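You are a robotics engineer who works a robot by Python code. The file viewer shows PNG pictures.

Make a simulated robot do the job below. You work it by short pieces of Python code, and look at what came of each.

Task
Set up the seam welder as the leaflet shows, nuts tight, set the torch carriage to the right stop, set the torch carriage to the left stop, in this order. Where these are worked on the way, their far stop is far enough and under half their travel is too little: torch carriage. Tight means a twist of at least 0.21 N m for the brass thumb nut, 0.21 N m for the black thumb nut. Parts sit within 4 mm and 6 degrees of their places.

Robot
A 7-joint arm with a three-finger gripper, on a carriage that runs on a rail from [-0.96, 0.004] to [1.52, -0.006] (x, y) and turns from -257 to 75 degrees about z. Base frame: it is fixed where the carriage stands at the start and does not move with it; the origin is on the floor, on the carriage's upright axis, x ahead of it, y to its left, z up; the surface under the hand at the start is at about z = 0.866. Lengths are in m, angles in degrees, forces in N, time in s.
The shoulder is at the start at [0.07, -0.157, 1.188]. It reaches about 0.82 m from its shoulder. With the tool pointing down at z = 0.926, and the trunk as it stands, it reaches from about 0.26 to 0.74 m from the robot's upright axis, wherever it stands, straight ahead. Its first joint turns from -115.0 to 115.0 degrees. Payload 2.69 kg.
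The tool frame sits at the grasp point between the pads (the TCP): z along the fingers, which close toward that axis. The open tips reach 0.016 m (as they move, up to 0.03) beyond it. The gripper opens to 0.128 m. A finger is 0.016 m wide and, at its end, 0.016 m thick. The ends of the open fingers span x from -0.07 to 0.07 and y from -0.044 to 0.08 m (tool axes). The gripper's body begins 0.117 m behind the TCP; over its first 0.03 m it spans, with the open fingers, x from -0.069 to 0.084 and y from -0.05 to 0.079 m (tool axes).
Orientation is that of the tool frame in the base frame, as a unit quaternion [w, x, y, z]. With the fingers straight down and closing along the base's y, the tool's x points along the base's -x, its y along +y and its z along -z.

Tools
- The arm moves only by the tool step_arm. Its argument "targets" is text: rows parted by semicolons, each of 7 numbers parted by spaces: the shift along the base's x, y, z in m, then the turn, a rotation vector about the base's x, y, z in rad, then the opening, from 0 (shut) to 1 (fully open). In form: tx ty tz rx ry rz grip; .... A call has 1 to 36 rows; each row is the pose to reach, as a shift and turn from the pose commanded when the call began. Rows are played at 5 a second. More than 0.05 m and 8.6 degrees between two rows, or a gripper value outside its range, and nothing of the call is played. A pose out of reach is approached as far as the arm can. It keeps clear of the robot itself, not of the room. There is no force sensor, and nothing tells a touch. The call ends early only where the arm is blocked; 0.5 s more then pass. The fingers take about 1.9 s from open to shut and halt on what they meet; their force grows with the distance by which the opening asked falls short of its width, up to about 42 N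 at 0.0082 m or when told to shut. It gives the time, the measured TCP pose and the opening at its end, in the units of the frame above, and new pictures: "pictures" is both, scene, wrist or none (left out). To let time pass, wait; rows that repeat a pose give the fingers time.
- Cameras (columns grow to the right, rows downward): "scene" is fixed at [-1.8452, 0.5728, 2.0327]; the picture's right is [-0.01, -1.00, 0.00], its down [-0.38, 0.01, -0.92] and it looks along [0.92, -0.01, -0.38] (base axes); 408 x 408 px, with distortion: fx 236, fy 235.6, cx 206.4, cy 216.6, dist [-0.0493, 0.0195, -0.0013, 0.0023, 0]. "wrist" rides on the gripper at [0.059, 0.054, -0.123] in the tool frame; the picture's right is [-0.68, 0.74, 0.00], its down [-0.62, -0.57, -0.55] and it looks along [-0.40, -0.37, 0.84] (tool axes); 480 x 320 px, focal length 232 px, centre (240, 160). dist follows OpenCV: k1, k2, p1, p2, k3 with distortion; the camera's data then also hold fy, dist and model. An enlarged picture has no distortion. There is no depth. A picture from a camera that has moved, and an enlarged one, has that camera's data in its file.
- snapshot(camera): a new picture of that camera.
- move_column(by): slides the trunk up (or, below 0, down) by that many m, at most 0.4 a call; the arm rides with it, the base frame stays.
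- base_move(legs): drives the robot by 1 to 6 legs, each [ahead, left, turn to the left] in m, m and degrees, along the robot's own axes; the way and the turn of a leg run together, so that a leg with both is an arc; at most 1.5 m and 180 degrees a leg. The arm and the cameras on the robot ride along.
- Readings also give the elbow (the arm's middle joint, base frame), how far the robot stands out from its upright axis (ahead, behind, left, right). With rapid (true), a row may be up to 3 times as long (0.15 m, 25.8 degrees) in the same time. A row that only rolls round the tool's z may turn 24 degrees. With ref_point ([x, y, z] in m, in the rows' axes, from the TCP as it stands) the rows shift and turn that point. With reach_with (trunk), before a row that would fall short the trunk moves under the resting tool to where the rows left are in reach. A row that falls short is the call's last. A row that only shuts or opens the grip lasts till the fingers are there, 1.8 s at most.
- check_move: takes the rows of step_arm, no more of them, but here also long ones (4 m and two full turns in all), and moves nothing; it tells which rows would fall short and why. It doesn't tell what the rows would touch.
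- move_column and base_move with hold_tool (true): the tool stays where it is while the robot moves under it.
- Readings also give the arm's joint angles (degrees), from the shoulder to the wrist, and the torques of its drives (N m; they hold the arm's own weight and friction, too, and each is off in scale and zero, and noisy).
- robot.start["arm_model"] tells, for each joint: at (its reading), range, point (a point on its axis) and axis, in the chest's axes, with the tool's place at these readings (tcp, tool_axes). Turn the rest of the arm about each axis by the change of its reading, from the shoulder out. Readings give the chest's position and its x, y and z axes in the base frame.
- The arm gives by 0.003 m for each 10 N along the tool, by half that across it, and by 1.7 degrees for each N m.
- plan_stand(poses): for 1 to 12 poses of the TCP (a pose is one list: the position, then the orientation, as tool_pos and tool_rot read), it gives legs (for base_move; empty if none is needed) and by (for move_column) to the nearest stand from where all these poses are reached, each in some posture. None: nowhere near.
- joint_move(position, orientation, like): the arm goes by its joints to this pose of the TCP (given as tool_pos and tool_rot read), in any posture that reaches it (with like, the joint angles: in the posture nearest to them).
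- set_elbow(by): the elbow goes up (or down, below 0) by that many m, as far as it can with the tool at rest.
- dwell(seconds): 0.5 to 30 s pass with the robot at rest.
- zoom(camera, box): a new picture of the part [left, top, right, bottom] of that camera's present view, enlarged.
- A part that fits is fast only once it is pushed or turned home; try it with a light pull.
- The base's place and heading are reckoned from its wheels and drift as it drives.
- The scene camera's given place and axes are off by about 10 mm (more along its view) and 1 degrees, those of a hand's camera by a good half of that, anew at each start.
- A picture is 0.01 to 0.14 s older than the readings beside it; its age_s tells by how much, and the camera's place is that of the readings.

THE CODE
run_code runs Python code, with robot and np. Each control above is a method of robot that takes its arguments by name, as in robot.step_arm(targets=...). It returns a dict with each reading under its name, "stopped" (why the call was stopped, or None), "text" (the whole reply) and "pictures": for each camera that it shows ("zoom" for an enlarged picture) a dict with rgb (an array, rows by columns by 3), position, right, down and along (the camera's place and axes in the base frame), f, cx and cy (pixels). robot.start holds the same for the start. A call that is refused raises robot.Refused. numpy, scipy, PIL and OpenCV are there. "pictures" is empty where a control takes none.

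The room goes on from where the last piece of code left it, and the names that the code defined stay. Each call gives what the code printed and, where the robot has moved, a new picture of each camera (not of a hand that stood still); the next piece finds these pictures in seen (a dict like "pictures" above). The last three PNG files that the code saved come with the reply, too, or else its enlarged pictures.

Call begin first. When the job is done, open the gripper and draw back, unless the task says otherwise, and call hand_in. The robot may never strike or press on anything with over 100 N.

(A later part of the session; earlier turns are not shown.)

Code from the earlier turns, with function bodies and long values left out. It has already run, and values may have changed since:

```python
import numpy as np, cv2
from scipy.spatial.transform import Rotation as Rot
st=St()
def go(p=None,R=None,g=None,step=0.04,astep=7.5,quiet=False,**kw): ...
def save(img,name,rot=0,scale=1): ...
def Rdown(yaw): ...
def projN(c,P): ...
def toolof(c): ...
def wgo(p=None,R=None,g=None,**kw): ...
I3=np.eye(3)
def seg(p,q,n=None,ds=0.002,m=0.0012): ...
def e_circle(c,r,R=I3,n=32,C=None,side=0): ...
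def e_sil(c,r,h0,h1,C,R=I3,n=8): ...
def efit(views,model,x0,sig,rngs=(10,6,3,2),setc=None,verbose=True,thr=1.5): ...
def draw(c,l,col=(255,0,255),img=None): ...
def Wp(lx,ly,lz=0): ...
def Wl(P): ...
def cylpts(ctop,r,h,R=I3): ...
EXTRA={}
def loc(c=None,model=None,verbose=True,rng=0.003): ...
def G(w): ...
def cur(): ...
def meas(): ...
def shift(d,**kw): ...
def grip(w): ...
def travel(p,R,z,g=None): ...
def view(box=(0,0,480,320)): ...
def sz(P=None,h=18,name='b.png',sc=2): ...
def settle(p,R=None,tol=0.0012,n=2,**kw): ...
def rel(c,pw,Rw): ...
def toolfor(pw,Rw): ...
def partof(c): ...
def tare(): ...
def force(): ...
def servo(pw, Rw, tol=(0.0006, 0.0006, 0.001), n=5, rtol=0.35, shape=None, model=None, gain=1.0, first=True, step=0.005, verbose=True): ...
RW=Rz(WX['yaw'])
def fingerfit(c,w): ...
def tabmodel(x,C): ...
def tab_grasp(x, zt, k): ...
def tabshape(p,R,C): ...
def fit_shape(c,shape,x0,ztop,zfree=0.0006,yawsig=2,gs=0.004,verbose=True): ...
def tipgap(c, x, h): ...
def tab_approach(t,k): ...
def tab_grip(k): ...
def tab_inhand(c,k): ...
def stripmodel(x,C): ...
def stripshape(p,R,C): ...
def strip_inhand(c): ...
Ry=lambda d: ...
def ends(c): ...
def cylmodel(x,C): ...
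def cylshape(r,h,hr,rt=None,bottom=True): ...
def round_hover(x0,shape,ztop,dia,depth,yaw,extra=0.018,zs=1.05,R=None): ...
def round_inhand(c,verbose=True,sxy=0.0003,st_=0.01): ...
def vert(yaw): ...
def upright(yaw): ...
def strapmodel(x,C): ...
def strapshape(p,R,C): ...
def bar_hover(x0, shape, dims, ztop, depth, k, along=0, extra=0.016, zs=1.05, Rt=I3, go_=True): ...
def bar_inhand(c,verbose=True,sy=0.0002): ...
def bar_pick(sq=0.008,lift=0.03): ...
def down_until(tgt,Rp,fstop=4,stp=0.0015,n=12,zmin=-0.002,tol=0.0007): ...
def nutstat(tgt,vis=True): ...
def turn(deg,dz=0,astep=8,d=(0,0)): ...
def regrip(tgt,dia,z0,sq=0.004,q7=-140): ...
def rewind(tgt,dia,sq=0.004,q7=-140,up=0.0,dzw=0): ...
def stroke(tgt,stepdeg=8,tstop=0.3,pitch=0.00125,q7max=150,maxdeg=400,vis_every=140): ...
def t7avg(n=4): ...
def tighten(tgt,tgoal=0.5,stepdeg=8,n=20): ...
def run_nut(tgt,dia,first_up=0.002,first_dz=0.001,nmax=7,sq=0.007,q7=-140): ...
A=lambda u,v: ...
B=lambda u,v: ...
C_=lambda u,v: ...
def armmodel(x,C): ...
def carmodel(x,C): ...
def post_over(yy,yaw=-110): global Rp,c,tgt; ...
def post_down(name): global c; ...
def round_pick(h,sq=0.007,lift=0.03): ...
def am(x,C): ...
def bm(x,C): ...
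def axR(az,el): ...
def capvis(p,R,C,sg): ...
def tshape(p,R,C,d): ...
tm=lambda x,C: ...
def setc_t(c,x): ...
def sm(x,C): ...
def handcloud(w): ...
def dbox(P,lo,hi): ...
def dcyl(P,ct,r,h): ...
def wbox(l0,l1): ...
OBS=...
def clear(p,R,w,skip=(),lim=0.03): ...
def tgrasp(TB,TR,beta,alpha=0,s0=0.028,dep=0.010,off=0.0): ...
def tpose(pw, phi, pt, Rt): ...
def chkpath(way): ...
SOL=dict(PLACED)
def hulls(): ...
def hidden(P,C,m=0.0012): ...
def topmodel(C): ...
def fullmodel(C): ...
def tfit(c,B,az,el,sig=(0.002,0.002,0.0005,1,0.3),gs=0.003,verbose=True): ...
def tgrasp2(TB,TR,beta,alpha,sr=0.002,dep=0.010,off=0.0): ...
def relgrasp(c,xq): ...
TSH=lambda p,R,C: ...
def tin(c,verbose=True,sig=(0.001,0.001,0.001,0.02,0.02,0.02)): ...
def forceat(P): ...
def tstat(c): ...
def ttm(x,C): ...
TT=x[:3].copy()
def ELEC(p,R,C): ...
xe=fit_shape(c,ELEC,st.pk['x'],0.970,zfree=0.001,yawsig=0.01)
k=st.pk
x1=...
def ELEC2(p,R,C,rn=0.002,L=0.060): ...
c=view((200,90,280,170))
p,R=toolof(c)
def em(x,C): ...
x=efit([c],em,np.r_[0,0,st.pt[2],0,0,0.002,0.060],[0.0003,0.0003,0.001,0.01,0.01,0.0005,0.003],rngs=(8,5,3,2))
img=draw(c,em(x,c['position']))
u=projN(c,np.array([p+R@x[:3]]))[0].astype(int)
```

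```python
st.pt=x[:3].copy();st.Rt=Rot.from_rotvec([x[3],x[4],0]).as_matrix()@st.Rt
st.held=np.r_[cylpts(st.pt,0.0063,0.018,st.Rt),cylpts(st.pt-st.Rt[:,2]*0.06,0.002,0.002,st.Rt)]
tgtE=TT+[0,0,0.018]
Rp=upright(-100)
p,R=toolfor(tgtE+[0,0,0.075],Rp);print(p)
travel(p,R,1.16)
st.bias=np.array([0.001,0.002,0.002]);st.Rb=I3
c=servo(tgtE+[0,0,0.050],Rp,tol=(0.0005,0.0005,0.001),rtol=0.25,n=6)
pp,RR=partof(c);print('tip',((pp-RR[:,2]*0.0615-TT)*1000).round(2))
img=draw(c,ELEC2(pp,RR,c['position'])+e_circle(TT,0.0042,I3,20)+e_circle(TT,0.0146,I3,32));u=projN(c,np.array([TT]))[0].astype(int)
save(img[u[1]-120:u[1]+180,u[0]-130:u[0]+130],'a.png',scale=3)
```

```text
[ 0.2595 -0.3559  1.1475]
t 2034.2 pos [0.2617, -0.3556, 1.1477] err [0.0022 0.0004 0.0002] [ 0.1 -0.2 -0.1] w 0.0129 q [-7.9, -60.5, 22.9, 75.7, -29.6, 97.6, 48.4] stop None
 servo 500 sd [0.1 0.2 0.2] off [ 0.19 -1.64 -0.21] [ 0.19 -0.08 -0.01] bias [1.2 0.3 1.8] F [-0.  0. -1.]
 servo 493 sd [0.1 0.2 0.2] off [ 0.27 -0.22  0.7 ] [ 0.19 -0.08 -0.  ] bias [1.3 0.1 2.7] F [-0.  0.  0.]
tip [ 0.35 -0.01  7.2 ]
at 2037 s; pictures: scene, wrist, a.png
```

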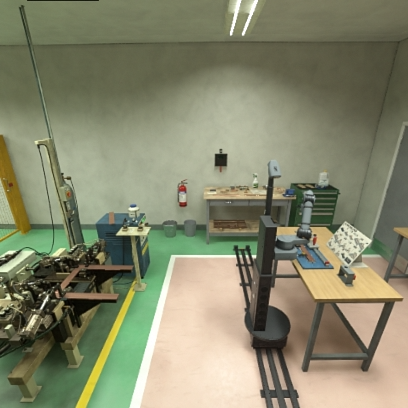

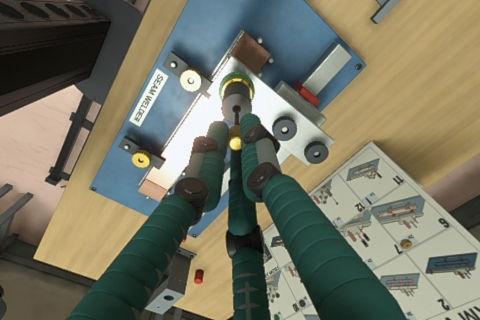

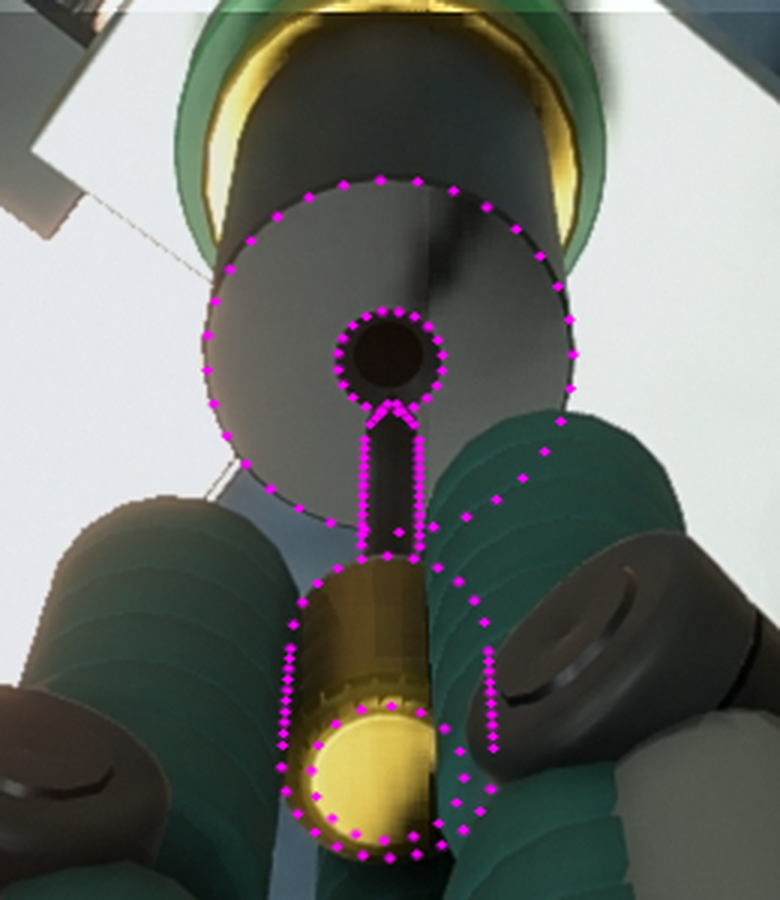

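```python
tare()
c=down_until(tgtE,Rp,fstop=3,stp=0.003,n=15,tol=0.0006)
if force()[2]<3: c=down_until(tgtE,Rp,fstop=3,stp=0.0015,n=8,tol=0.0006)
u=projN(c,np.array([TT]))[0].astype(int)
save(c['rgb'][u[1]-160:u[1]+140,u[0]-130:u[0]+130],'a.png',scale=3)
```

```text
servo 483 sd [0.1 0.2 0.2] off [ 0.2  -0.26 47.55] [ 0.19 -0.08 -0.  ] bias [1.2 0.  2.5] F [-0. -0. -1.]
 servo 479 sd [0.2 0.2 0.2] off [-0.25 -0.06 43.7 ] [ 0.2  -0.08 -0.01] bias [0.7 0.2 1.7] F [-1. -0.  0.]
 servo 486 sd [0.1 0.2 0.2] off [-0.09 -0.22 40.99] [ 0.19 -0.08 -0.  ] bias [0.9 0.1 2. ] F [-0. -0. -0.]
 servo 477 sd [0.1 0.2 0.2] off [-0.14 -0.2  38.95] [ 0.19 -0.08 -0.  ] bias [0.8 0.1 3. ] F [-0. -0. -0.]
 servo 476 sd [0.1 0.2 0.2] off [-0.16 -0.26 35.86] [ 0.19 -0.08 -0.01] bias [0.8 0.  2.9] F [-0. -0. -1.]
 servo 471 sd [0.1 0.2 0.2] off [ 0.7   0.66 32.66] [ 0.19 -0.07 -0.  ] bias [1.7 1.  2.7] F [-0. -0.  1.]
 servo 468 sd [0.1 0.2 0.2] off [-0.33  0.68 29.57] [ 0.2  -0.09 -0.02] bias [1.3 1.7 2.6] F [-0. -0. -1.]
 servo 473 sd [0.1 0.2 0.2] off [-0.25 -1.08 26.47] [ 0.3  -0.13 -0.  ] bias [1.4 0.5 2.5] F [ 0.  1. -1.]
 servo 461 sd [0.1 0.2 0.2] off [ 0.62 -0.82 23.29] [ 0.25 -0.04 -0.01] bias [ 2.3 -0.2  2.3] F [-1.  1. -1.]
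 servo 467 sd [0.1 0.2 0.2] off [-0.29  0.61 20.15] [ 0.18 -0.09  0.  ] bias [2.  0.4 2.1] F [ 0. -0. -1.]
 servo 455 sd [0.1 0.2 0.2] off [-0.32  0.58 16.92] [ 0.18 -0.08 -0.01] bias [2.  1.  1.9] F [ 0. -0. -1.]
 servo 467 sd [0.1 0.2 0.2] off [-0.33 -0.51 13.86] [ 0.18 -0.09 -0.01] bias [ 2.  -0.1  1.9] F [ 0. -0. -1.]
 servo 453 sd [0.1 0.2 0.2] off [-0.14  0.87 11.22] [ 0.15 -0.11 -0.01] bias [2.1 1.3 2.2] F [-0. -1. -1.]
 servo 452 sd [0.1 0.2 0.2] off [-0.18  0.18  7.89] [ 0.18 -0.1  -0.01] bias [2.1 1.5 1.9] F [-0. -0. -1.]
 servo 451 sd [0.1 0.2 0.2] off [-0.85 -0.14  4.42] [ 0.19 -0.11 -0.01] bias [1.4 1.2 1.4] F [ 0. -0. -1.]
 servo 451 sd [0.1 0.2 0.2] off [-0.68 -0.93  2.89] [ 0.29 -0.15 -0.  ] bias [0.8 0.4 1.4] F [ 0.  1. -1.]
 servo 454 sd [0.1 0.2 0.2] off [0.36 0.15 0.75] [ 0.19 -0.08 -0.01] bias [1.2 0.5 0.7] F [-0.  0. -1.]
 servo 462 sd [0.1 0.2 0.2] off [ 0.32  0.08 -0.37] [ 0.2  -0.09 -0.01] bias [1.1 0.5 1.1] F [ 0. -0. -1.]
 servo 448 sd [0.1 0.2 0.2] off [-0.64 -0.6  -1.03] [ 0.12 -0.16 -0.01] bias [ 0.1 -0.2  2. ] F [-0. -0.  1.]
 servo 458 sd [0.1 0.2 0.2] off [-0.66 -0.6  -1.1 ] [ 0.09 -0.19 -0.01] bias [-0.5 -0.2  3.4] F [-1. -0.  5.]
at 2059 s; pictures: scene, wrist, a.png
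```

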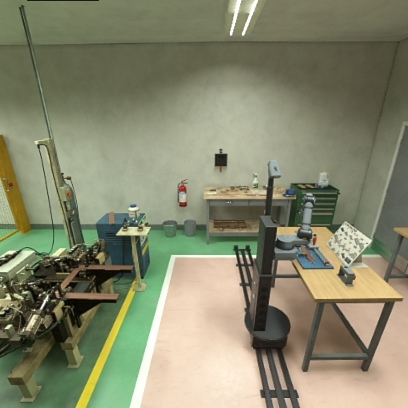

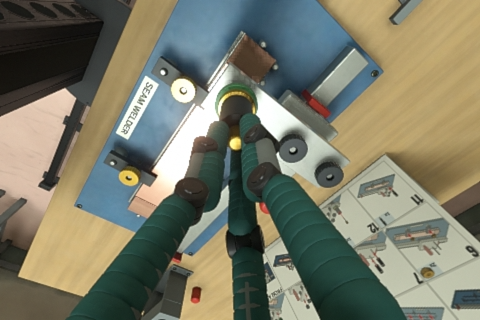

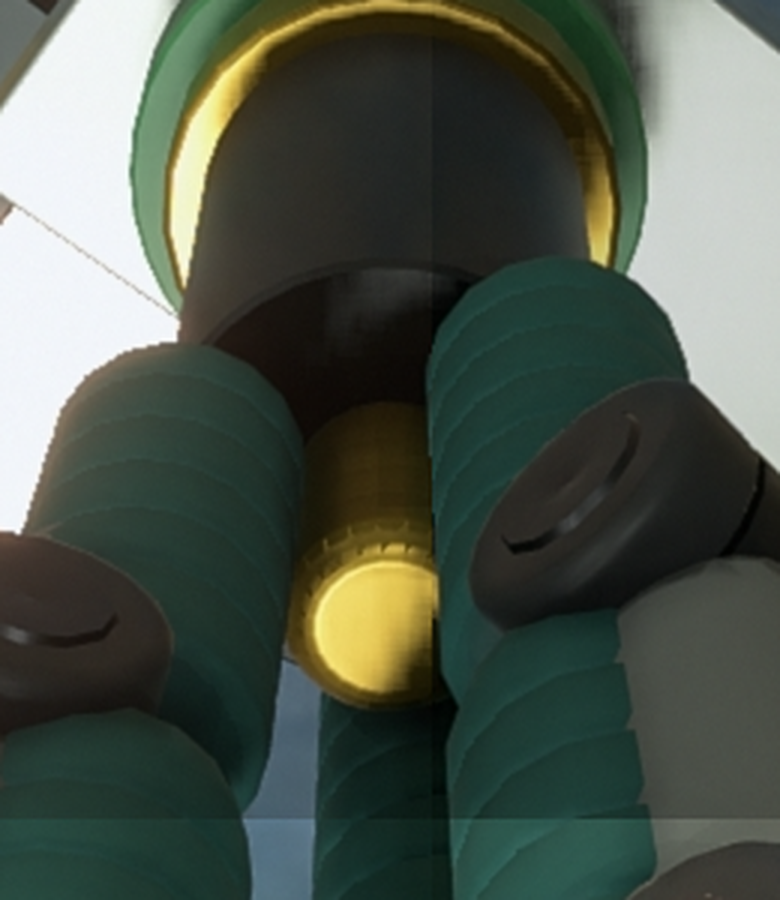

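```python
shift([0.0004,0.0004,0.0012]);grip(0.026);st.held=None
shift([0,0,0.035],step=0.008);go(g=G(0.06),quiet=True)
cs=[]
for yaw in (-100,-40,-160):
    wgo(TT+[0,0,0.068],Rdown(yaw),quiet=True)
    c=loc(view());cs.append(c)
def hm(x,C): return ELEC(x[:3],I3,C)+e_circle(x[3:6],0.0146,I3,40)
x=efit(cs,hm,np.r_[TT+[0,0,0.018],TT],[0.002]*6,rngs=(6,4,2))
print(x.round(4),((x[:3]-TT)*1000).round(2),((x[3:]-TT)*1000).round(2),efit.sd.round(4))
ims=[]
for c in cs:
    img=draw(c,hm(x,c['position']));u=projN(c,np.array([TT]))[0].astype(int)
    ims.append(img[max(0,u[1]-170):u[1]+130,u[0]-150:u[0]+150])
save(np.concatenate(ims,1),'a.png',scale=1.8)
```

```text
grip asked 26.0 reads 25.4
loc (497, 436) 0.22 p [ 260.  -356.3 1110.2] v-m [2.  0.2 0.3] [0.12 0.08 0.08] v-c [ 0.6 -0.4  2.2] [ 0.03  0.   -0.  ] sd [0.16 0.17 0.22]
loc (513, 450) 0.33 p [ 260.3 -355.6 1109.6] v-m [0.5 0.2 0.5] [-0.05  0.09  0.04] v-c [0.9 0.3 1.6] [-0.02 -0.16  0.06] sd [0.16 0.2  0.26]
loc (582, 521) 0.31 p [ 260.7 -356.3 1109.4] v-m [ 1.  -0.6  0.7] [0.08 0.08 0.12] v-c [ 1.2 -0.3  1.4] [ 0.21 -0.02  0.3 ] sd [0.12 0.16 0.2 ]
edges 230 inl 181 med 0.50
[ 0.2593 -0.3565  1.0574  0.2594 -0.356   1.0403] [-0.15 -0.53 17.43] [ 0.   -0.07  0.28] [0.0001 0.0001 0.0004 0.0001 0.0001 0.0003]
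at 2071 s; pictures: scene, wrist, a.png
```

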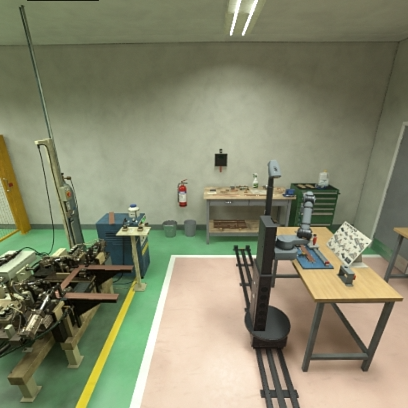

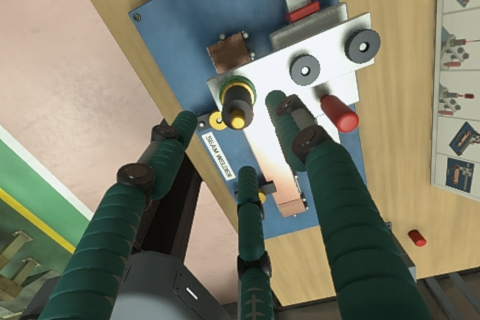

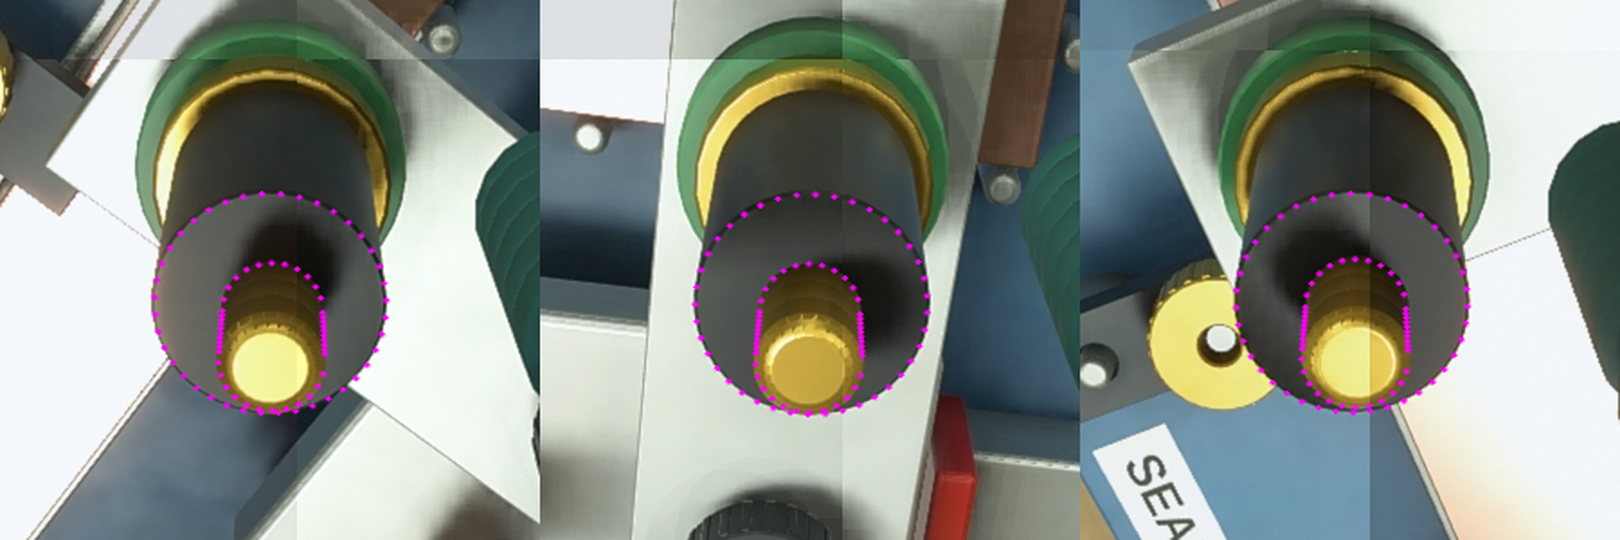

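```python
HEAD=x[:3].copy();SOL['head']=cylpts(HEAD,0.0063,0.018,I3);OBS.pop('elec')
def CAP(p,R,C): return e_sil(p,0.0128,-0.030,-0.004,C,R,14)+e_circle(p,0.0102,R,28)+e_circle(p-R[:,2]*0.0025,0.0128,R,32,C,-1)+e_circle(p-R[:,2]*0.0315,0.0128,R,32,C,1)
print(clear(np.array([-0.2685,-0.607,0.880-0.016+0.029]),Rdown(-180),0.0256+0.016))
wgo(TT+[0,0,0.11],Rdown(-160),quiet=True)
round_hover((-0.2685,-0.607),CAP,0.880,0.0256,0.016,-180,extra=0.016,zs=1.15)
c=view((200,80,280,160));xe=fit_shape(c,CAP,st.pk['x'],0.880,zfree=0.001,yawsig=0.01)
u=projN(c,np.array([xe[:3]]))[0].astype(int);save(c['img'][u[1]-160:u[1]+90,u[0]-120:u[0]+120],'b.png',scale=3.5)
```

```text
{'bench': (np.float64(15.0), 0), 'stand': (np.float64(21.4), 1), 'foot': (np.float64(28.1), 1)}
t 2076.6 pos [-0.2683, -0.6053, 0.953] err [-0.0003  0.0027 -0.001 ] [0.1 0.  0.1] w 0.0595 q [44.5, -38.7, 46.5, 81.8, -16.3, 60.7, 67.5] stop None
fit (72, 61) 0.45 [-268.7 -607.   880.1] 0.0 sd [0.19 0.2  0.57]
settle meas [-268.6 -606.1  916.5] err [0.1 1.  0.4] cmd-p [ 0. -0.  0.] q [44.7, -38.9, 51.2, 82.1, -14.3, 54.5, 69.4] tq [0.32, -0.18, -15.48, -4.59, 0.09, -0.17, 0.14]
fit (70, 53) 0.56 [-268.7 -606.1  880.1] -0.0 sd [0.2  0.19 0.55]
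fit (80, 70) 0.44 [-269.3 -605.5  880.6] -0.0 sd [0.29 0.27 0.74]
at 2080 s; pictures: scene, wrist, a.png, b.png
```

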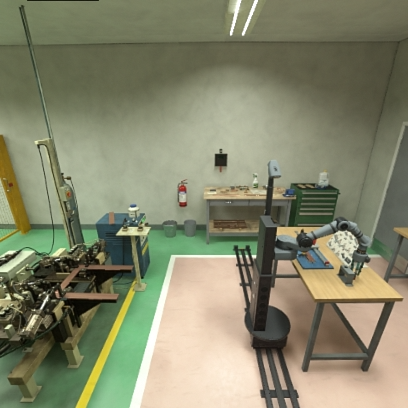

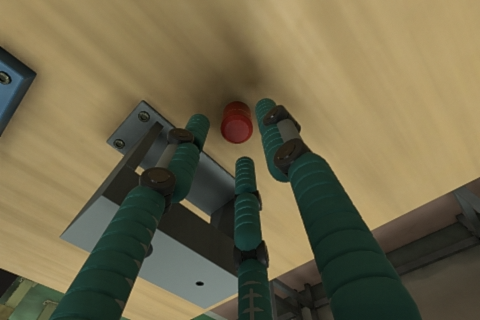

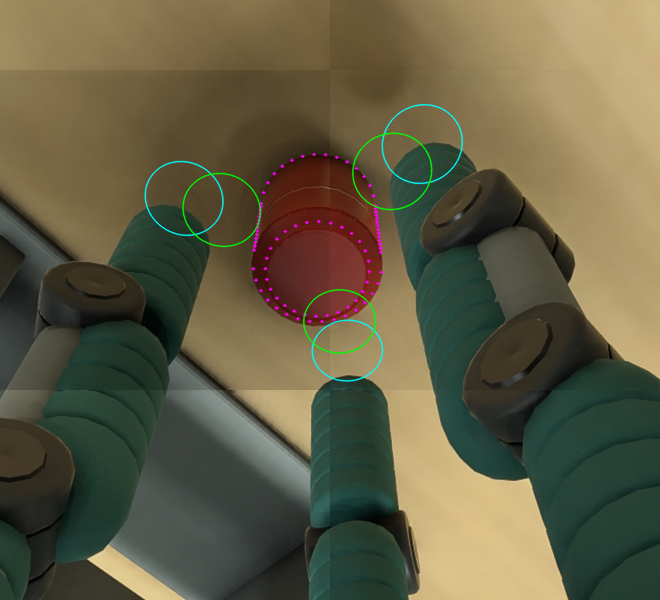

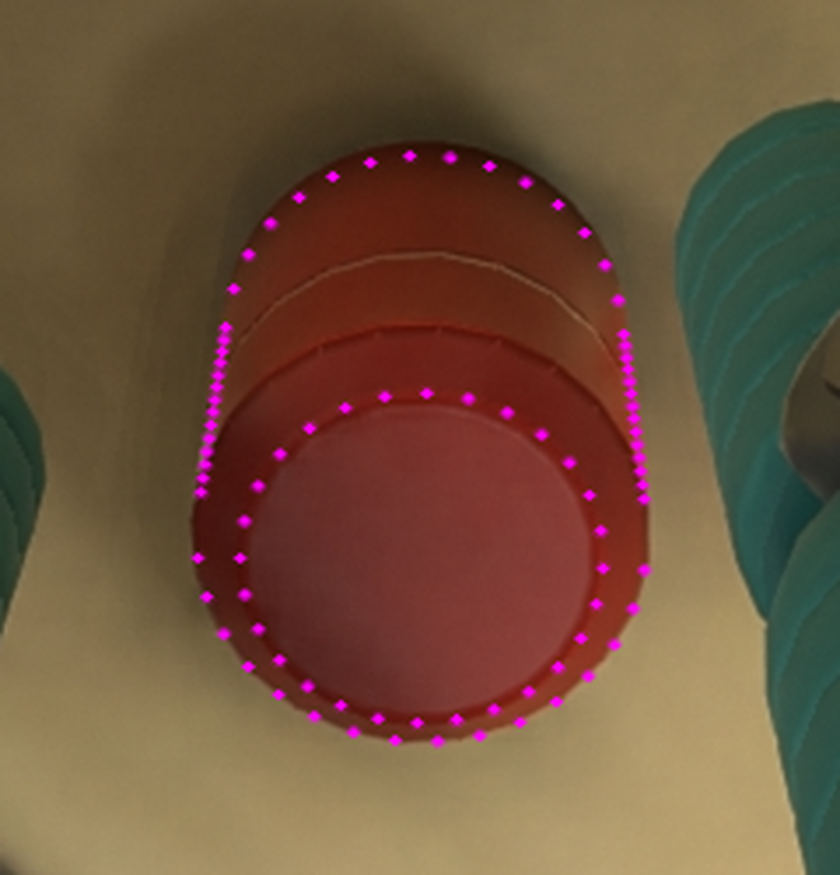

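```python
def CAP(p,R,C): return e_sil(p,0.0129,-0.031,-0.004,C,R,14)+e_circle(p,0.0098,R,28)+e_circle(p-R[:,2]*0.003,0.0129,R,32)+e_circle(p-R[:,2]*0.0335,0.0129,R,32,C,1)
st.pk['shape']=CAP;st.pk['ztop']=0.8815;st.pk['x'][2]=0.8815
round_pick(0.0335,sq=0.005)
tgtC=np.r_[HEAD[:2],TT[2]+0.0335]
Rp=upright(-130)
p,R=toolfor(tgtC+[0,0,0.045],Rp);print(p)
travel(p,R,1.15)
st.bias=np.array([0.001,0.001,0.002]);st.Rb=I3
c=servo(tgtC+[0,0,0.024],Rp,tol=(0.0005,0.0005,0.001),rtol=0.3,n=6)
round_inhand(c)
u=projN(c,np.array([TT]))[0].astype(int)
save(c['img'][u[1]-120:u[1]+280,u[0]-180:u[0]+180],'a.png',scale=2.2)
```

```text
settle meas [-267.6 -604.4  895.1] err [1.1 1.7 0.6] cmd-p [ 0.4  1.1 -2.1] q [47.2, -42.2, 54.3, 81.3, -13.5, 51.7, 71.0] tq [0.33, -0.12, -15.87, -4.49, 0.09, -0.15, 0.19]
F [-0.  0. -0.]
fit (94, 81) 0.45 [-268.8 -605.9  881.3] -0.0 sd [0.26 0.23 0.7 ]
d [-1.1343 -1.5986 -0.8161]
grip asked 30.6 reads 30.9
grip asked 20.6 reads 25.5
inhand (37, 29) 0.42 pt [-0.12 -0.03 12.42] d [-0.12 -0.03 -1.41] drot [ 0.14 -0.24  0.  ] tilt [0.24 0.14]
w 0.0255
[ 0.2593 -0.3564  1.1309]
t 2092.8 pos [0.2597, -0.3578, 1.1317] err [ 0.0003 -0.0013  0.0008] [-0.  -0.2  0.1] w 0.0255 q [-2.3, -66.5, 25.3, 76.2, -27.6, 93.3, 80.6] stop None
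 servo 434 sd [0.2 0.2 0.2] off [ 0.12 -0.77 -0.9 ] [ 0.1  -0.15  0.09] bias [1.1 0.2 1.1] F [-1.  1.  3.]
 servo 433 sd [0.2 0.2 0.2] off [ 0.16 -0.77  0.15] [ 0.09 -0.16  0.1 ] bias [ 1.1 -0.6  1.2] F [-1.  0.  4.]
 servo 422 sd [0.2 0.2 0.3] off [0.17 0.21 0.04] [ 0.11 -0.15  0.1 ] bias [ 1.1 -0.4  1.1] F [-1.  0.  4.]
inhand (31, 29) 0.13 pt [-0.03  0.   12.36] d [-0.03  0.   -0.06] drot [-0.05 -0.05 -0.  ] tilt [0.29 0.08]
at 2097 s; pictures: scene, wrist, b.png, a.png
```

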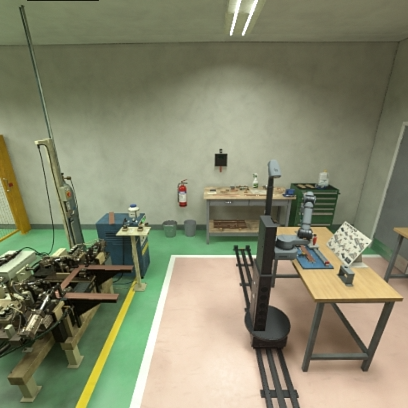

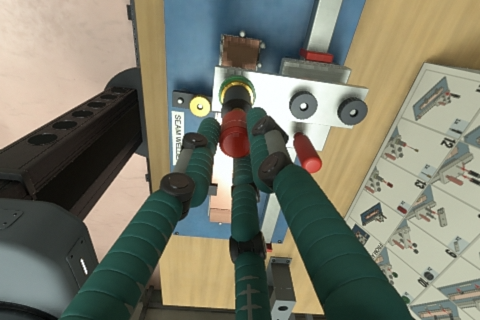

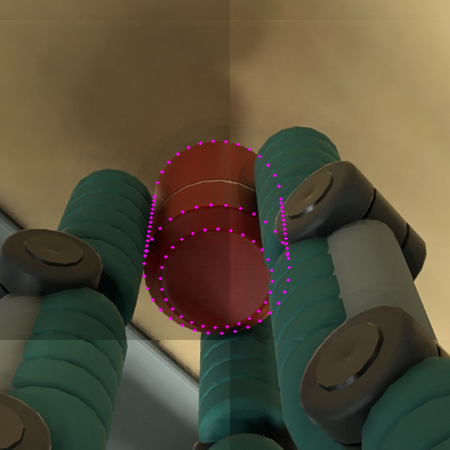

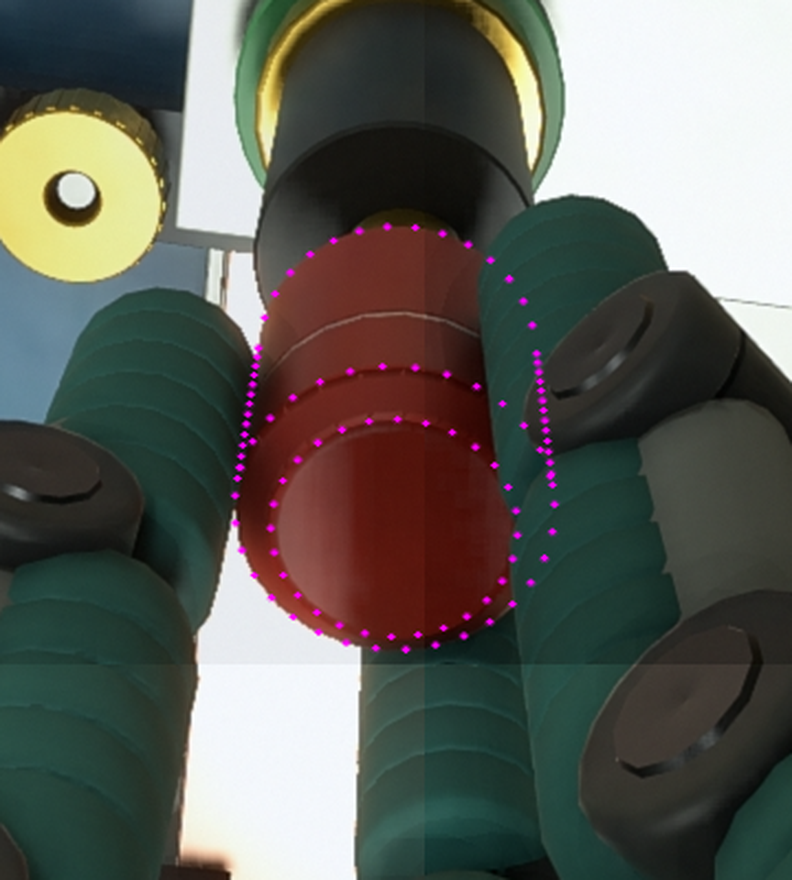

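```python
tare()
c=down_until(tgtC,Rp,fstop=3,stp=0.002,n=10,tol=0.0006)
if force()[2]<3: c=down_until(tgtC,Rp,fstop=3,stp=0.0015,n=8,tol=0.0006)
round_inhand(c)
u=projN(c,np.array([TT]))[0].astype(int)
save(c['img'][u[1]-160:u[1]+240,u[0]-180:u[0]+180],'a.png',scale=2.2)
sz(TT,12,'s.png',2)
```

```text
servo 424 sd [0.2 0.2 0.2] off [ 1.31  0.23 23.05] [ 0.02 -0.16  0.1 ] bias [ 2.2 -0.4  2.1] F [ 1.  0. -0.]
 servo 408 sd [0.2 0.2 0.2] off [-0.81  0.2  21.1 ] [ 0.04 -0.18  0.1 ] bias [ 1.1 -0.4  2.1] F [-0. -0.  0.]
 servo 419 sd [0.2 0.2 0.2] off [ 0.4   1.21 18.96] [ 0.02 -0.16  0.1 ] bias [1.5 0.6 2. ] F [ 0.  0. -1.]
 servo 414 sd [0.2 0.2 0.2] off [-0.16 -0.06 16.26] [ 0.02 -0.16  0.1 ] bias [0.9 0.3 1.3] F [ 0.  0. -0.]
 servo 408 sd [0.2 0.2 0.2] off [-0.24 -0.05 14.18] [ 0.01 -0.16  0.09] bias [0.8 0.3 1.2] F [ 0. -0. -0.]
 servo 405 sd [0.2 0.2 0.2] off [-0.23 -0.09 12.11] [ 0.01 -0.17  0.09] bias [0.8 0.3 1.2] F [ 0. -0. -1.]
 servo 402 sd [0.2 0.2 0.2] off [ 0.12 -0.18 10.3 ] [ 0.   -0.18  0.09] bias [1.2 0.2 1.3] F [ 0.  0. -0.]
 servo 401 sd [0.2 0.2 0.2] off [ 0.06 -0.17  8.23] [ 0.01 -0.17  0.09] bias [1.1 0.2 1.3] F [ 1.  0. -1.]
 servo 387 sd [0.2 0.2 0.2] off [ 0.01 -0.22  6.23] [ 0.01 -0.18  0.09] bias [1.1 0.2 1.3] F [ 0.  0. -1.]
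 servo 405 sd [0.2 0.2 0.2] off [0.05 0.8  4.15] [ 0.   -0.18  0.09] bias [1.1 1.2 1.2] F [ 0. -0. -0.]
 servo 383 sd [0.2 0.2 0.2] off [ 0.06 -0.59  2.46] [-0.   -0.17  0.09] bias [1.1 0.6 1. ] F [ 0. -0. -1.]
 servo 397 sd [0.2 0.2 0.2] off [ 0.03 -1.34  1.14] [ 0.09 -0.19  0.1 ] bias [ 1.1 -0.2  1.2] F [ 0.  1. -0.]
 servo 378 sd [0.1 0.2 0.2] off [-0.12 -0.43  0.26] [-0.1  -0.19  0.11] bias [ 0.9 -0.2  1.8] F [ 0. -1.  2.]
 servo 380 sd [0.1 0.2 0.2] off [-0.22 -0.42  0.26] [-0.1  -0.22  0.1 ] bias [ 0.8 -0.2  3.3] F [ 0. -1.  4.]
inhand (31, 31) 0.14 pt [-0.   -0.01 12.33] d [-0.   -0.01 -0.03] drot [0.01 0.11 0.  ] tilt [0.18 0.1 ]
at 2112 s; pictures: scene, wrist, a.png, s.png
```

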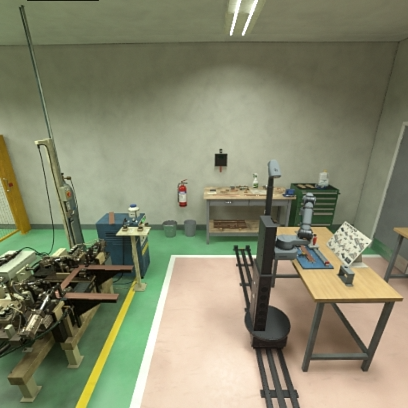

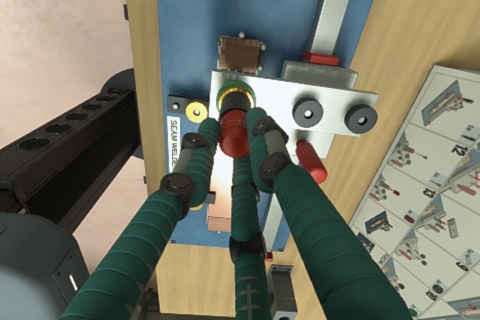

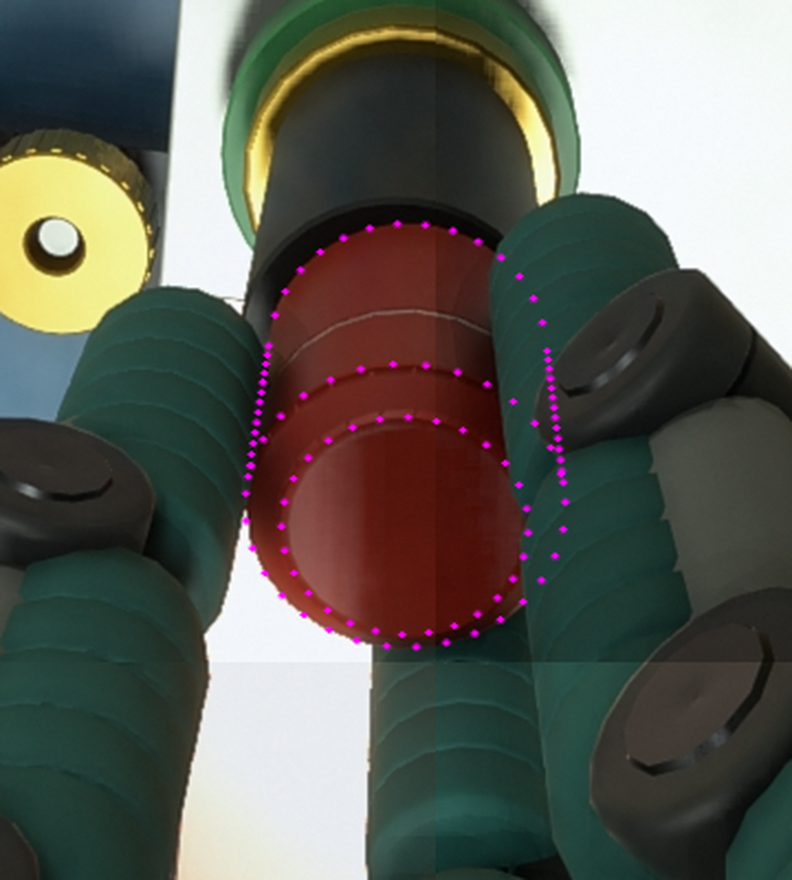

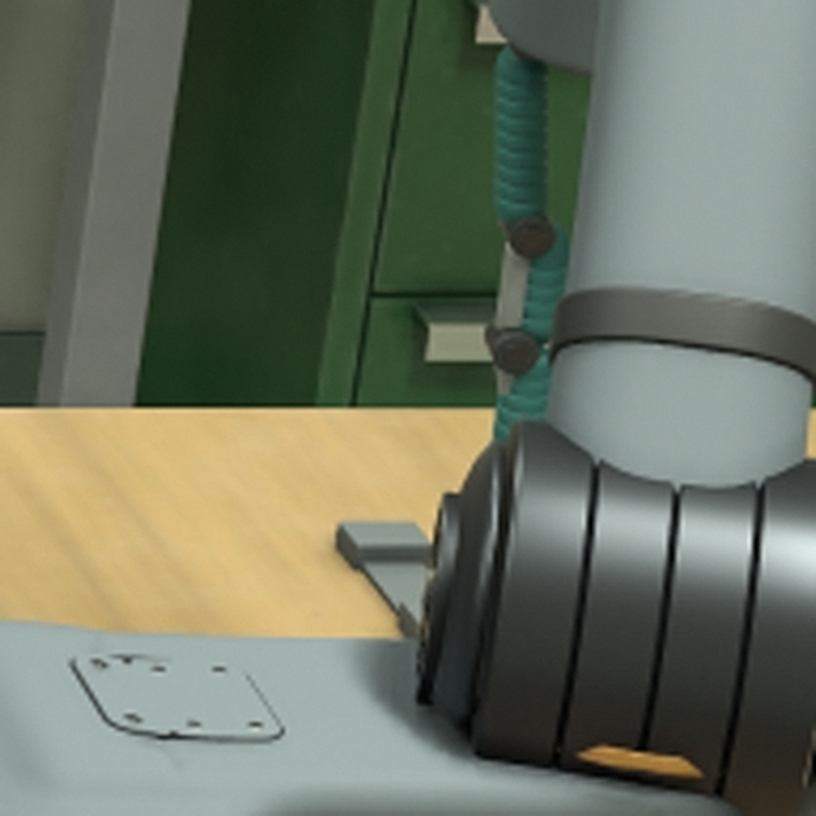

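```python
shift([0,0.0003,-0.002]);c=servo(tgtC,Rp,n=1,first=False)
shift([0,0,0.003]);grip(0.040);st.held=None
shift([0,0,0.04],step=0.008);go(g=G(0.07),quiet=True)
CAPT=np.r_[HEAD[:2],TT[2]+0.0335];SOL['cap']=cylpts(CAPT,0.0129,0.0335,I3)
OBS['torch']=lambda P:dcyl(P,CAPT,0.0178,0.09)
wgo(np.r_[0.17,-0.36,1.16],Rdown(-60),quiet=True)
wgo(np.r_[0.10,-0.33,1.10],Rdown(30),g=1.0)
print(clear(*meas(),0.128,lim=0.08))
c=loc(view());save(c['rgb'],'a.png',scale=0.7)
```

```text
servo 382 sd [0.1 0.2 0.2] off [-0.26 -0.16  0.21] [-0.14 -0.3   0.11] bias [ 0.8 -0.3  5.2] F [ 0. -2.  7.]
grip asked 40.0 reads 39.6
t 2122.3 pos [0.1, -0.3303, 1.1021] err [0.     0.0001 0.0021] [ 0.  -0.1  0.2] w 0.1282 q [16.8, -81.9, 5.6, 112.7, -20.0, 72.4, -75.5] stop None
{'torch': (np.float64(66.9), 1)}
loc (576, 471) 0.45 p [ 100.9 -329.5 1102.8] v-m [1.1 0.3 0.6] [-0.04  0.05  0.05] v-c [0.9 0.5 2.8] [-0.12 -0.09 -0.03] sd [0.33 0.31 0.27]
at 2123 s; pictures: scene, wrist, a.png
```

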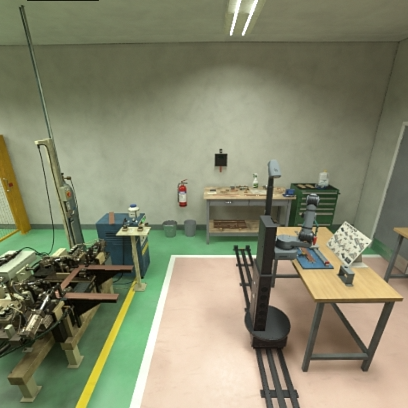

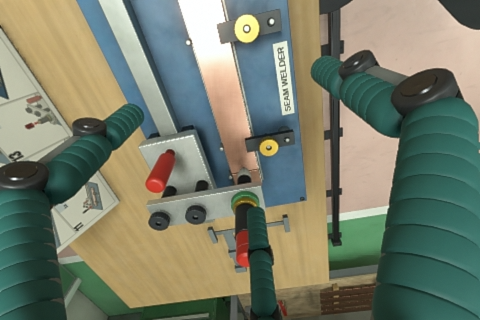

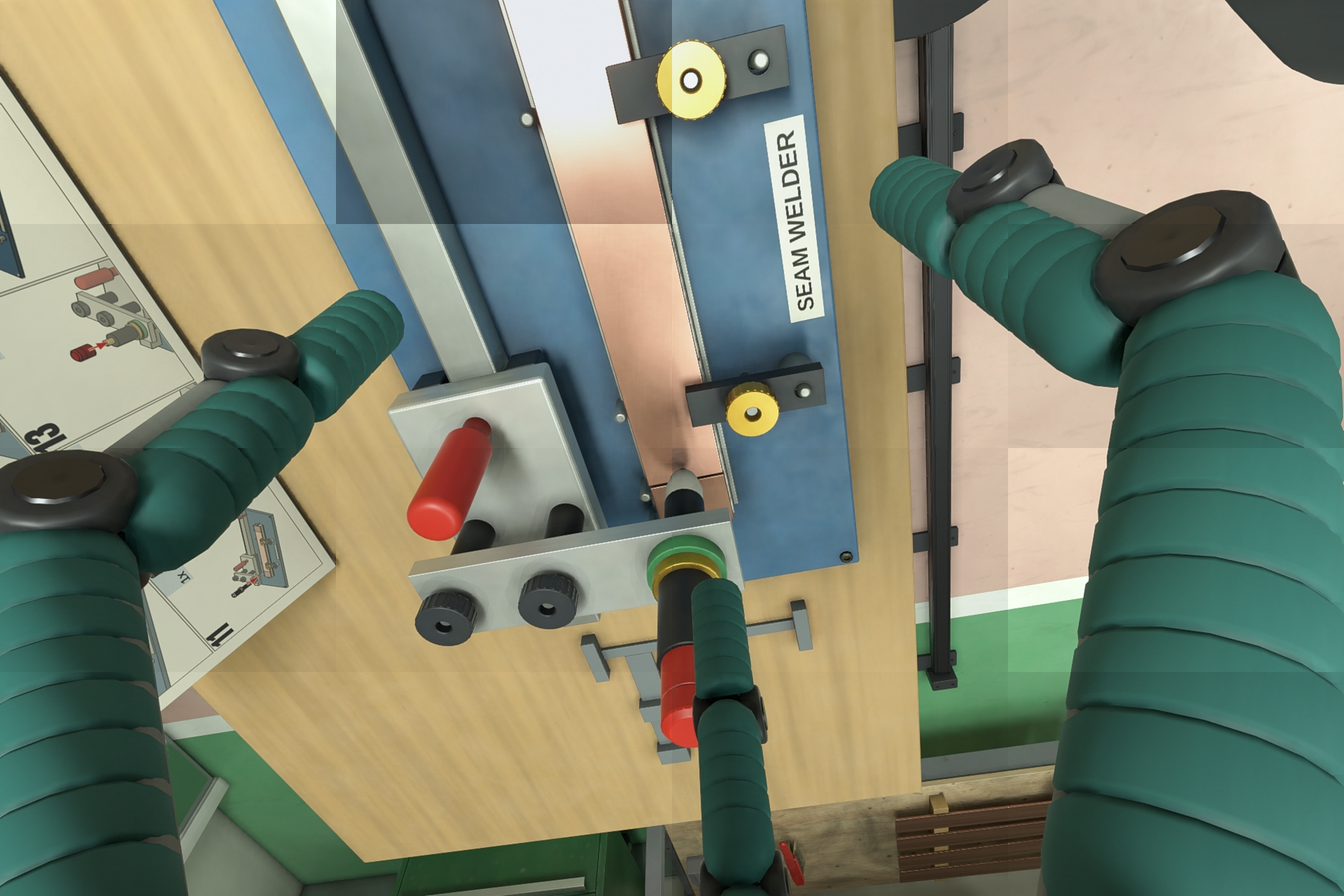

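```python
for k in ('strapL','strapR','nutL','nutR'):
    L=np.array([Wl(p) for p in SOL[k]]);print(k,(L.min(0)*1000).round(1),(L.max(0)*1000).round(1))
HP=Wp(0.058,-0.105,0.130)
OBS.pop('handle')
for yaw in (-30,-150):
    print(yaw,clear(HP+[0,0,-0.026+0.029],Rdown(yaw),0.0256+0.016,lim=0.06))
def HAND(p,R,C): return e_sil(p,0.0128,-0.055,-0.006,C,R,16)+e_circle(p-R[:,2]*0.003,0.0122,R,32,C,-1)
go(g=G(0.06),quiet=True)
wgo(np.r_[0.12,-0.42,1.13],Rdown(-60),quiet=True)
round_hover(HP[:2],HAND,HP[2],0.0256,0.026,-150,extra=0.016,zs=1.13)
print(st.pk['x'][:3]-HP)
```

```text
strapL [73. 14. 20.] [97.  94.8 30. ]
strapR [-97.  14.  20.] [-73.   94.8  30. ]
nutL [69.5 34.4 30. ] [100.5  65.4  47. ]
nutR [-100.5   34.4   30. ] [-69.5  65.4  47. ]
-30 {'rail': (np.float64(52.8), 0), 'arm': (np.float64(24.4), 0), 'nutF': (np.float64(29.2), 0), 'torch': (np.float64(53.4), 0)}
-150 {'rail': (np.float64(52.8), 0), 'arm': (np.float64(24.4), 0), 'nutF': (np.float64(29.2), 2), 'torch': (np.float64(53.4), 2)}
t 2130.7 pos [0.1877, -0.4619, 1.0713] err [ 0.0008 -0.0013  0.003 ] [0.2 0.3 0.4] w 0.0597 q [7.0, -59.6, 30.4, 82.4, -22.7, 79.7, 89.3] stop None
fit (31, 27) 0.26 [ 183.9 -460.9  994.3] 0.0 sd [0.37 0.15 0.59]
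settle meas [ 183.8 -461.7 1030.9] err [-0.1 -0.7  0.6] cmd-p [-2.   0.5 -0.7] q [9.7, -62.5, 33.7, 86.5, -19.4, 70.3, 92.7] tq [0.07, 0.03, -13.95, -5.18, 0.1, -0.11, 0.09]
fit (27, 25) 0.10 [ 183.7 -459.8  994.3] -0.0 sd [0.36 0.18 0.59]
[-0.003   0.0006  0.    ]
at 2134 s; pictures: scene, wrist, a.png
```

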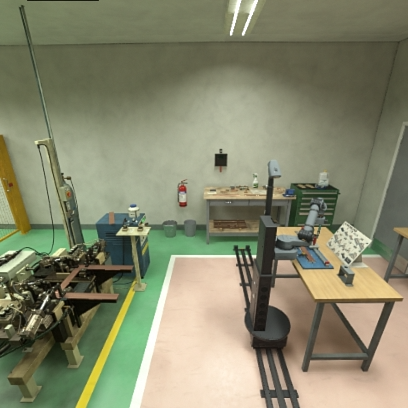

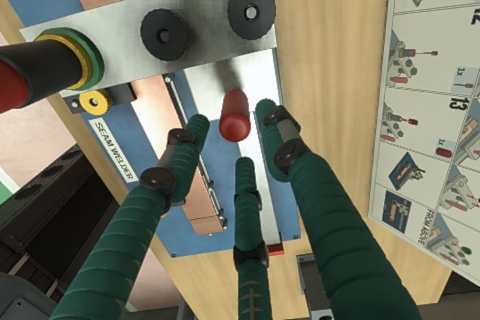

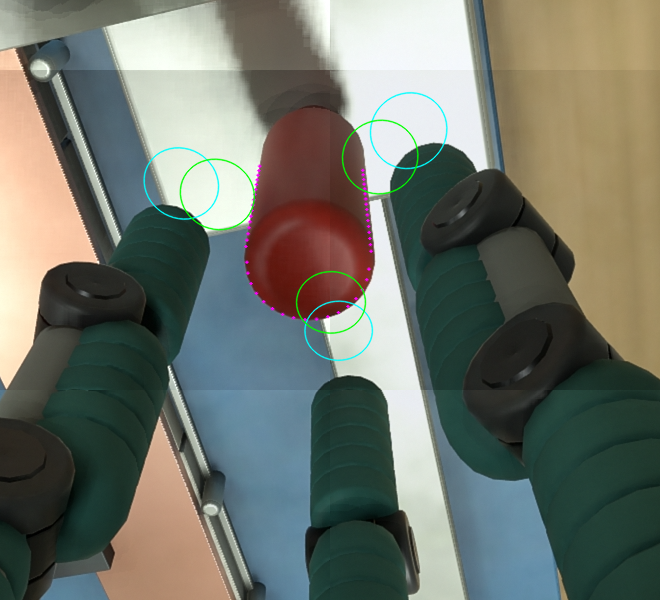

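```python
ca=loc(view())
shift([0.002,0,0.012]);turn(70)
cb=loc(view())
def hdm(x,C): return e_sil(x[:3],x[3],-0.055,-0.008,C,I3,16)+e_circle(x[:3]-[0,0,0.004],x[3]-0.0006,I3,32,C,-1)
for c in (ca,cb): c['occ2']=None
x=efit([ca,cb],hdm,np.r_[HP+[0,0,0.004],0.0128],[0.003,0.003,0.004,0.001],rngs=(12,6,3,2));print((x[:3]-HP)*1000,x[3],efit.sd)
ims=[]
for c in (ca,cb):
    img=draw(c,hdm(x,c['position']));u=projN(c,np.array([x[:3]]))[0].astype(int)
    ims.append(img[max(0,u[1]-220):u[1]+100,u[0]-150:u[0]+150])
save(np.concatenate(ims,1),'a.png',scale=2)
turn(-70)
```

```text
loc (434, 367) 0.33 p [ 185.  -461.4 1031.8] v-m [1.2 0.2 0.9] [0.01 0.05 0.06] v-c [ 3.1 -1.   2.2] [ 0.01  0.05 -0.03] sd [0.08 0.1  0.24]
loc (349, 293) 0.34 p [ 184.4 -460.2 1043. ] v-m [ 2.6 -0.1 -0.9] [0.05 0.05 0.04] v-c [0.5 0.2 1.3] [-0.11  0.03  0.17] sd [0.12 0.16 0.2 ]
edges 94 inl 89 med 0.20
[-0.1607  0.0045  5.6073] 0.012811234717465621 [0.0001 0.0001 0.0004 0.0001]
at 2140 s; pictures: scene, wrist, a.png
```

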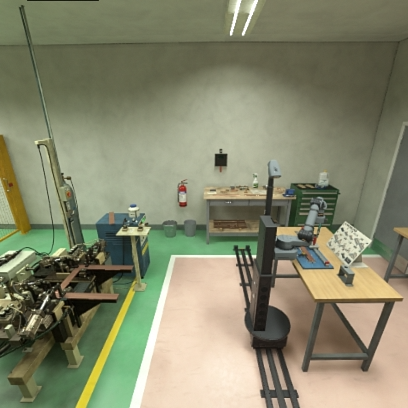

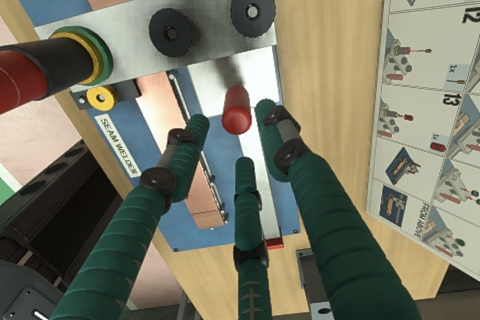

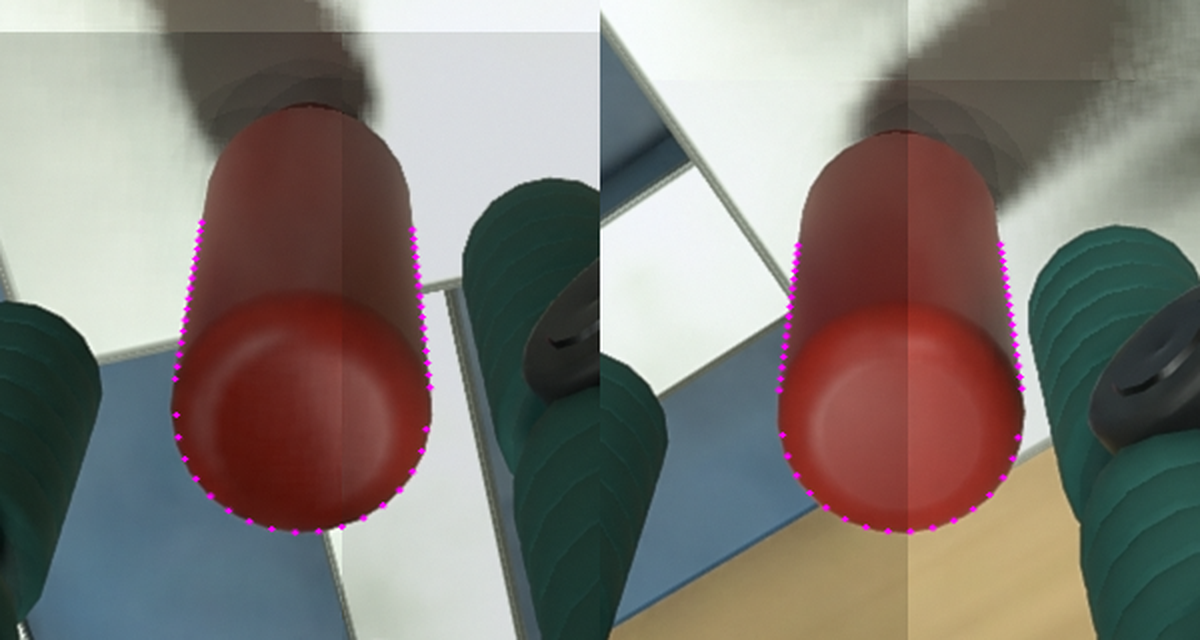

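```python
HP=x[:3].copy();SOL['handle']=cylpts(HP,0.0128,0.086,I3)
Rh=Rdown(-150);ph=HP+[0,0,-0.027+0.029]
tare();wgo(ph+[-0.001,0,0.01],Rh,step=0.008,quiet=True)
for i in range(4):
    c=loc(view(),verbose=False);e=ph-toolof(c)[0];print((e*1000).round(1),force().round(0))
    if np.abs(e[:2]).max()<0.0007 and abs(e[2])<0.0015: break
    shift(np.where(np.abs(e)>0.0005,e,0),step=0.005)
tare();grip(0.0262);print(force().round(1))
ux=RW[:,0];pstart=cur()[0].copy();mstart=meas()[0].copy()
for i in range(5):
    shift(-ux*0.004,step=0.002);print(((meas()[0]-mstart)*1000).round(1),force().round(1),st.r['gripper_width'])
c=view();save(c['rgb'],'a.png',scale=0.7)
```

```text
[  0.8  -0.2 -13.7] [ 0. -0. -0.]
[-0.5  0.1  1. ] [ 0. -0. -1.]
grip asked 26.2 reads 26.1
[-1.2  0.   1.3]
[-0.1 -1.8  0.7] [ 3.7 -0.2  0.6] 0.0267
[-3.1 -0.8  1.3] [ 4.3 -0.4  1.4] 0.0267
[-7.3 -0.1  0.5] [4.6 0.  0.8] 0.0267
[-12.4  -0.3  -0.4] [ 3.7 -0.2  2.2] 0.0267
[-13.7  -0.4   0.7] [ 4.2 -0.6  1.2] 0.0267
at 2148 s; pictures: scene, wrist, a.png
```

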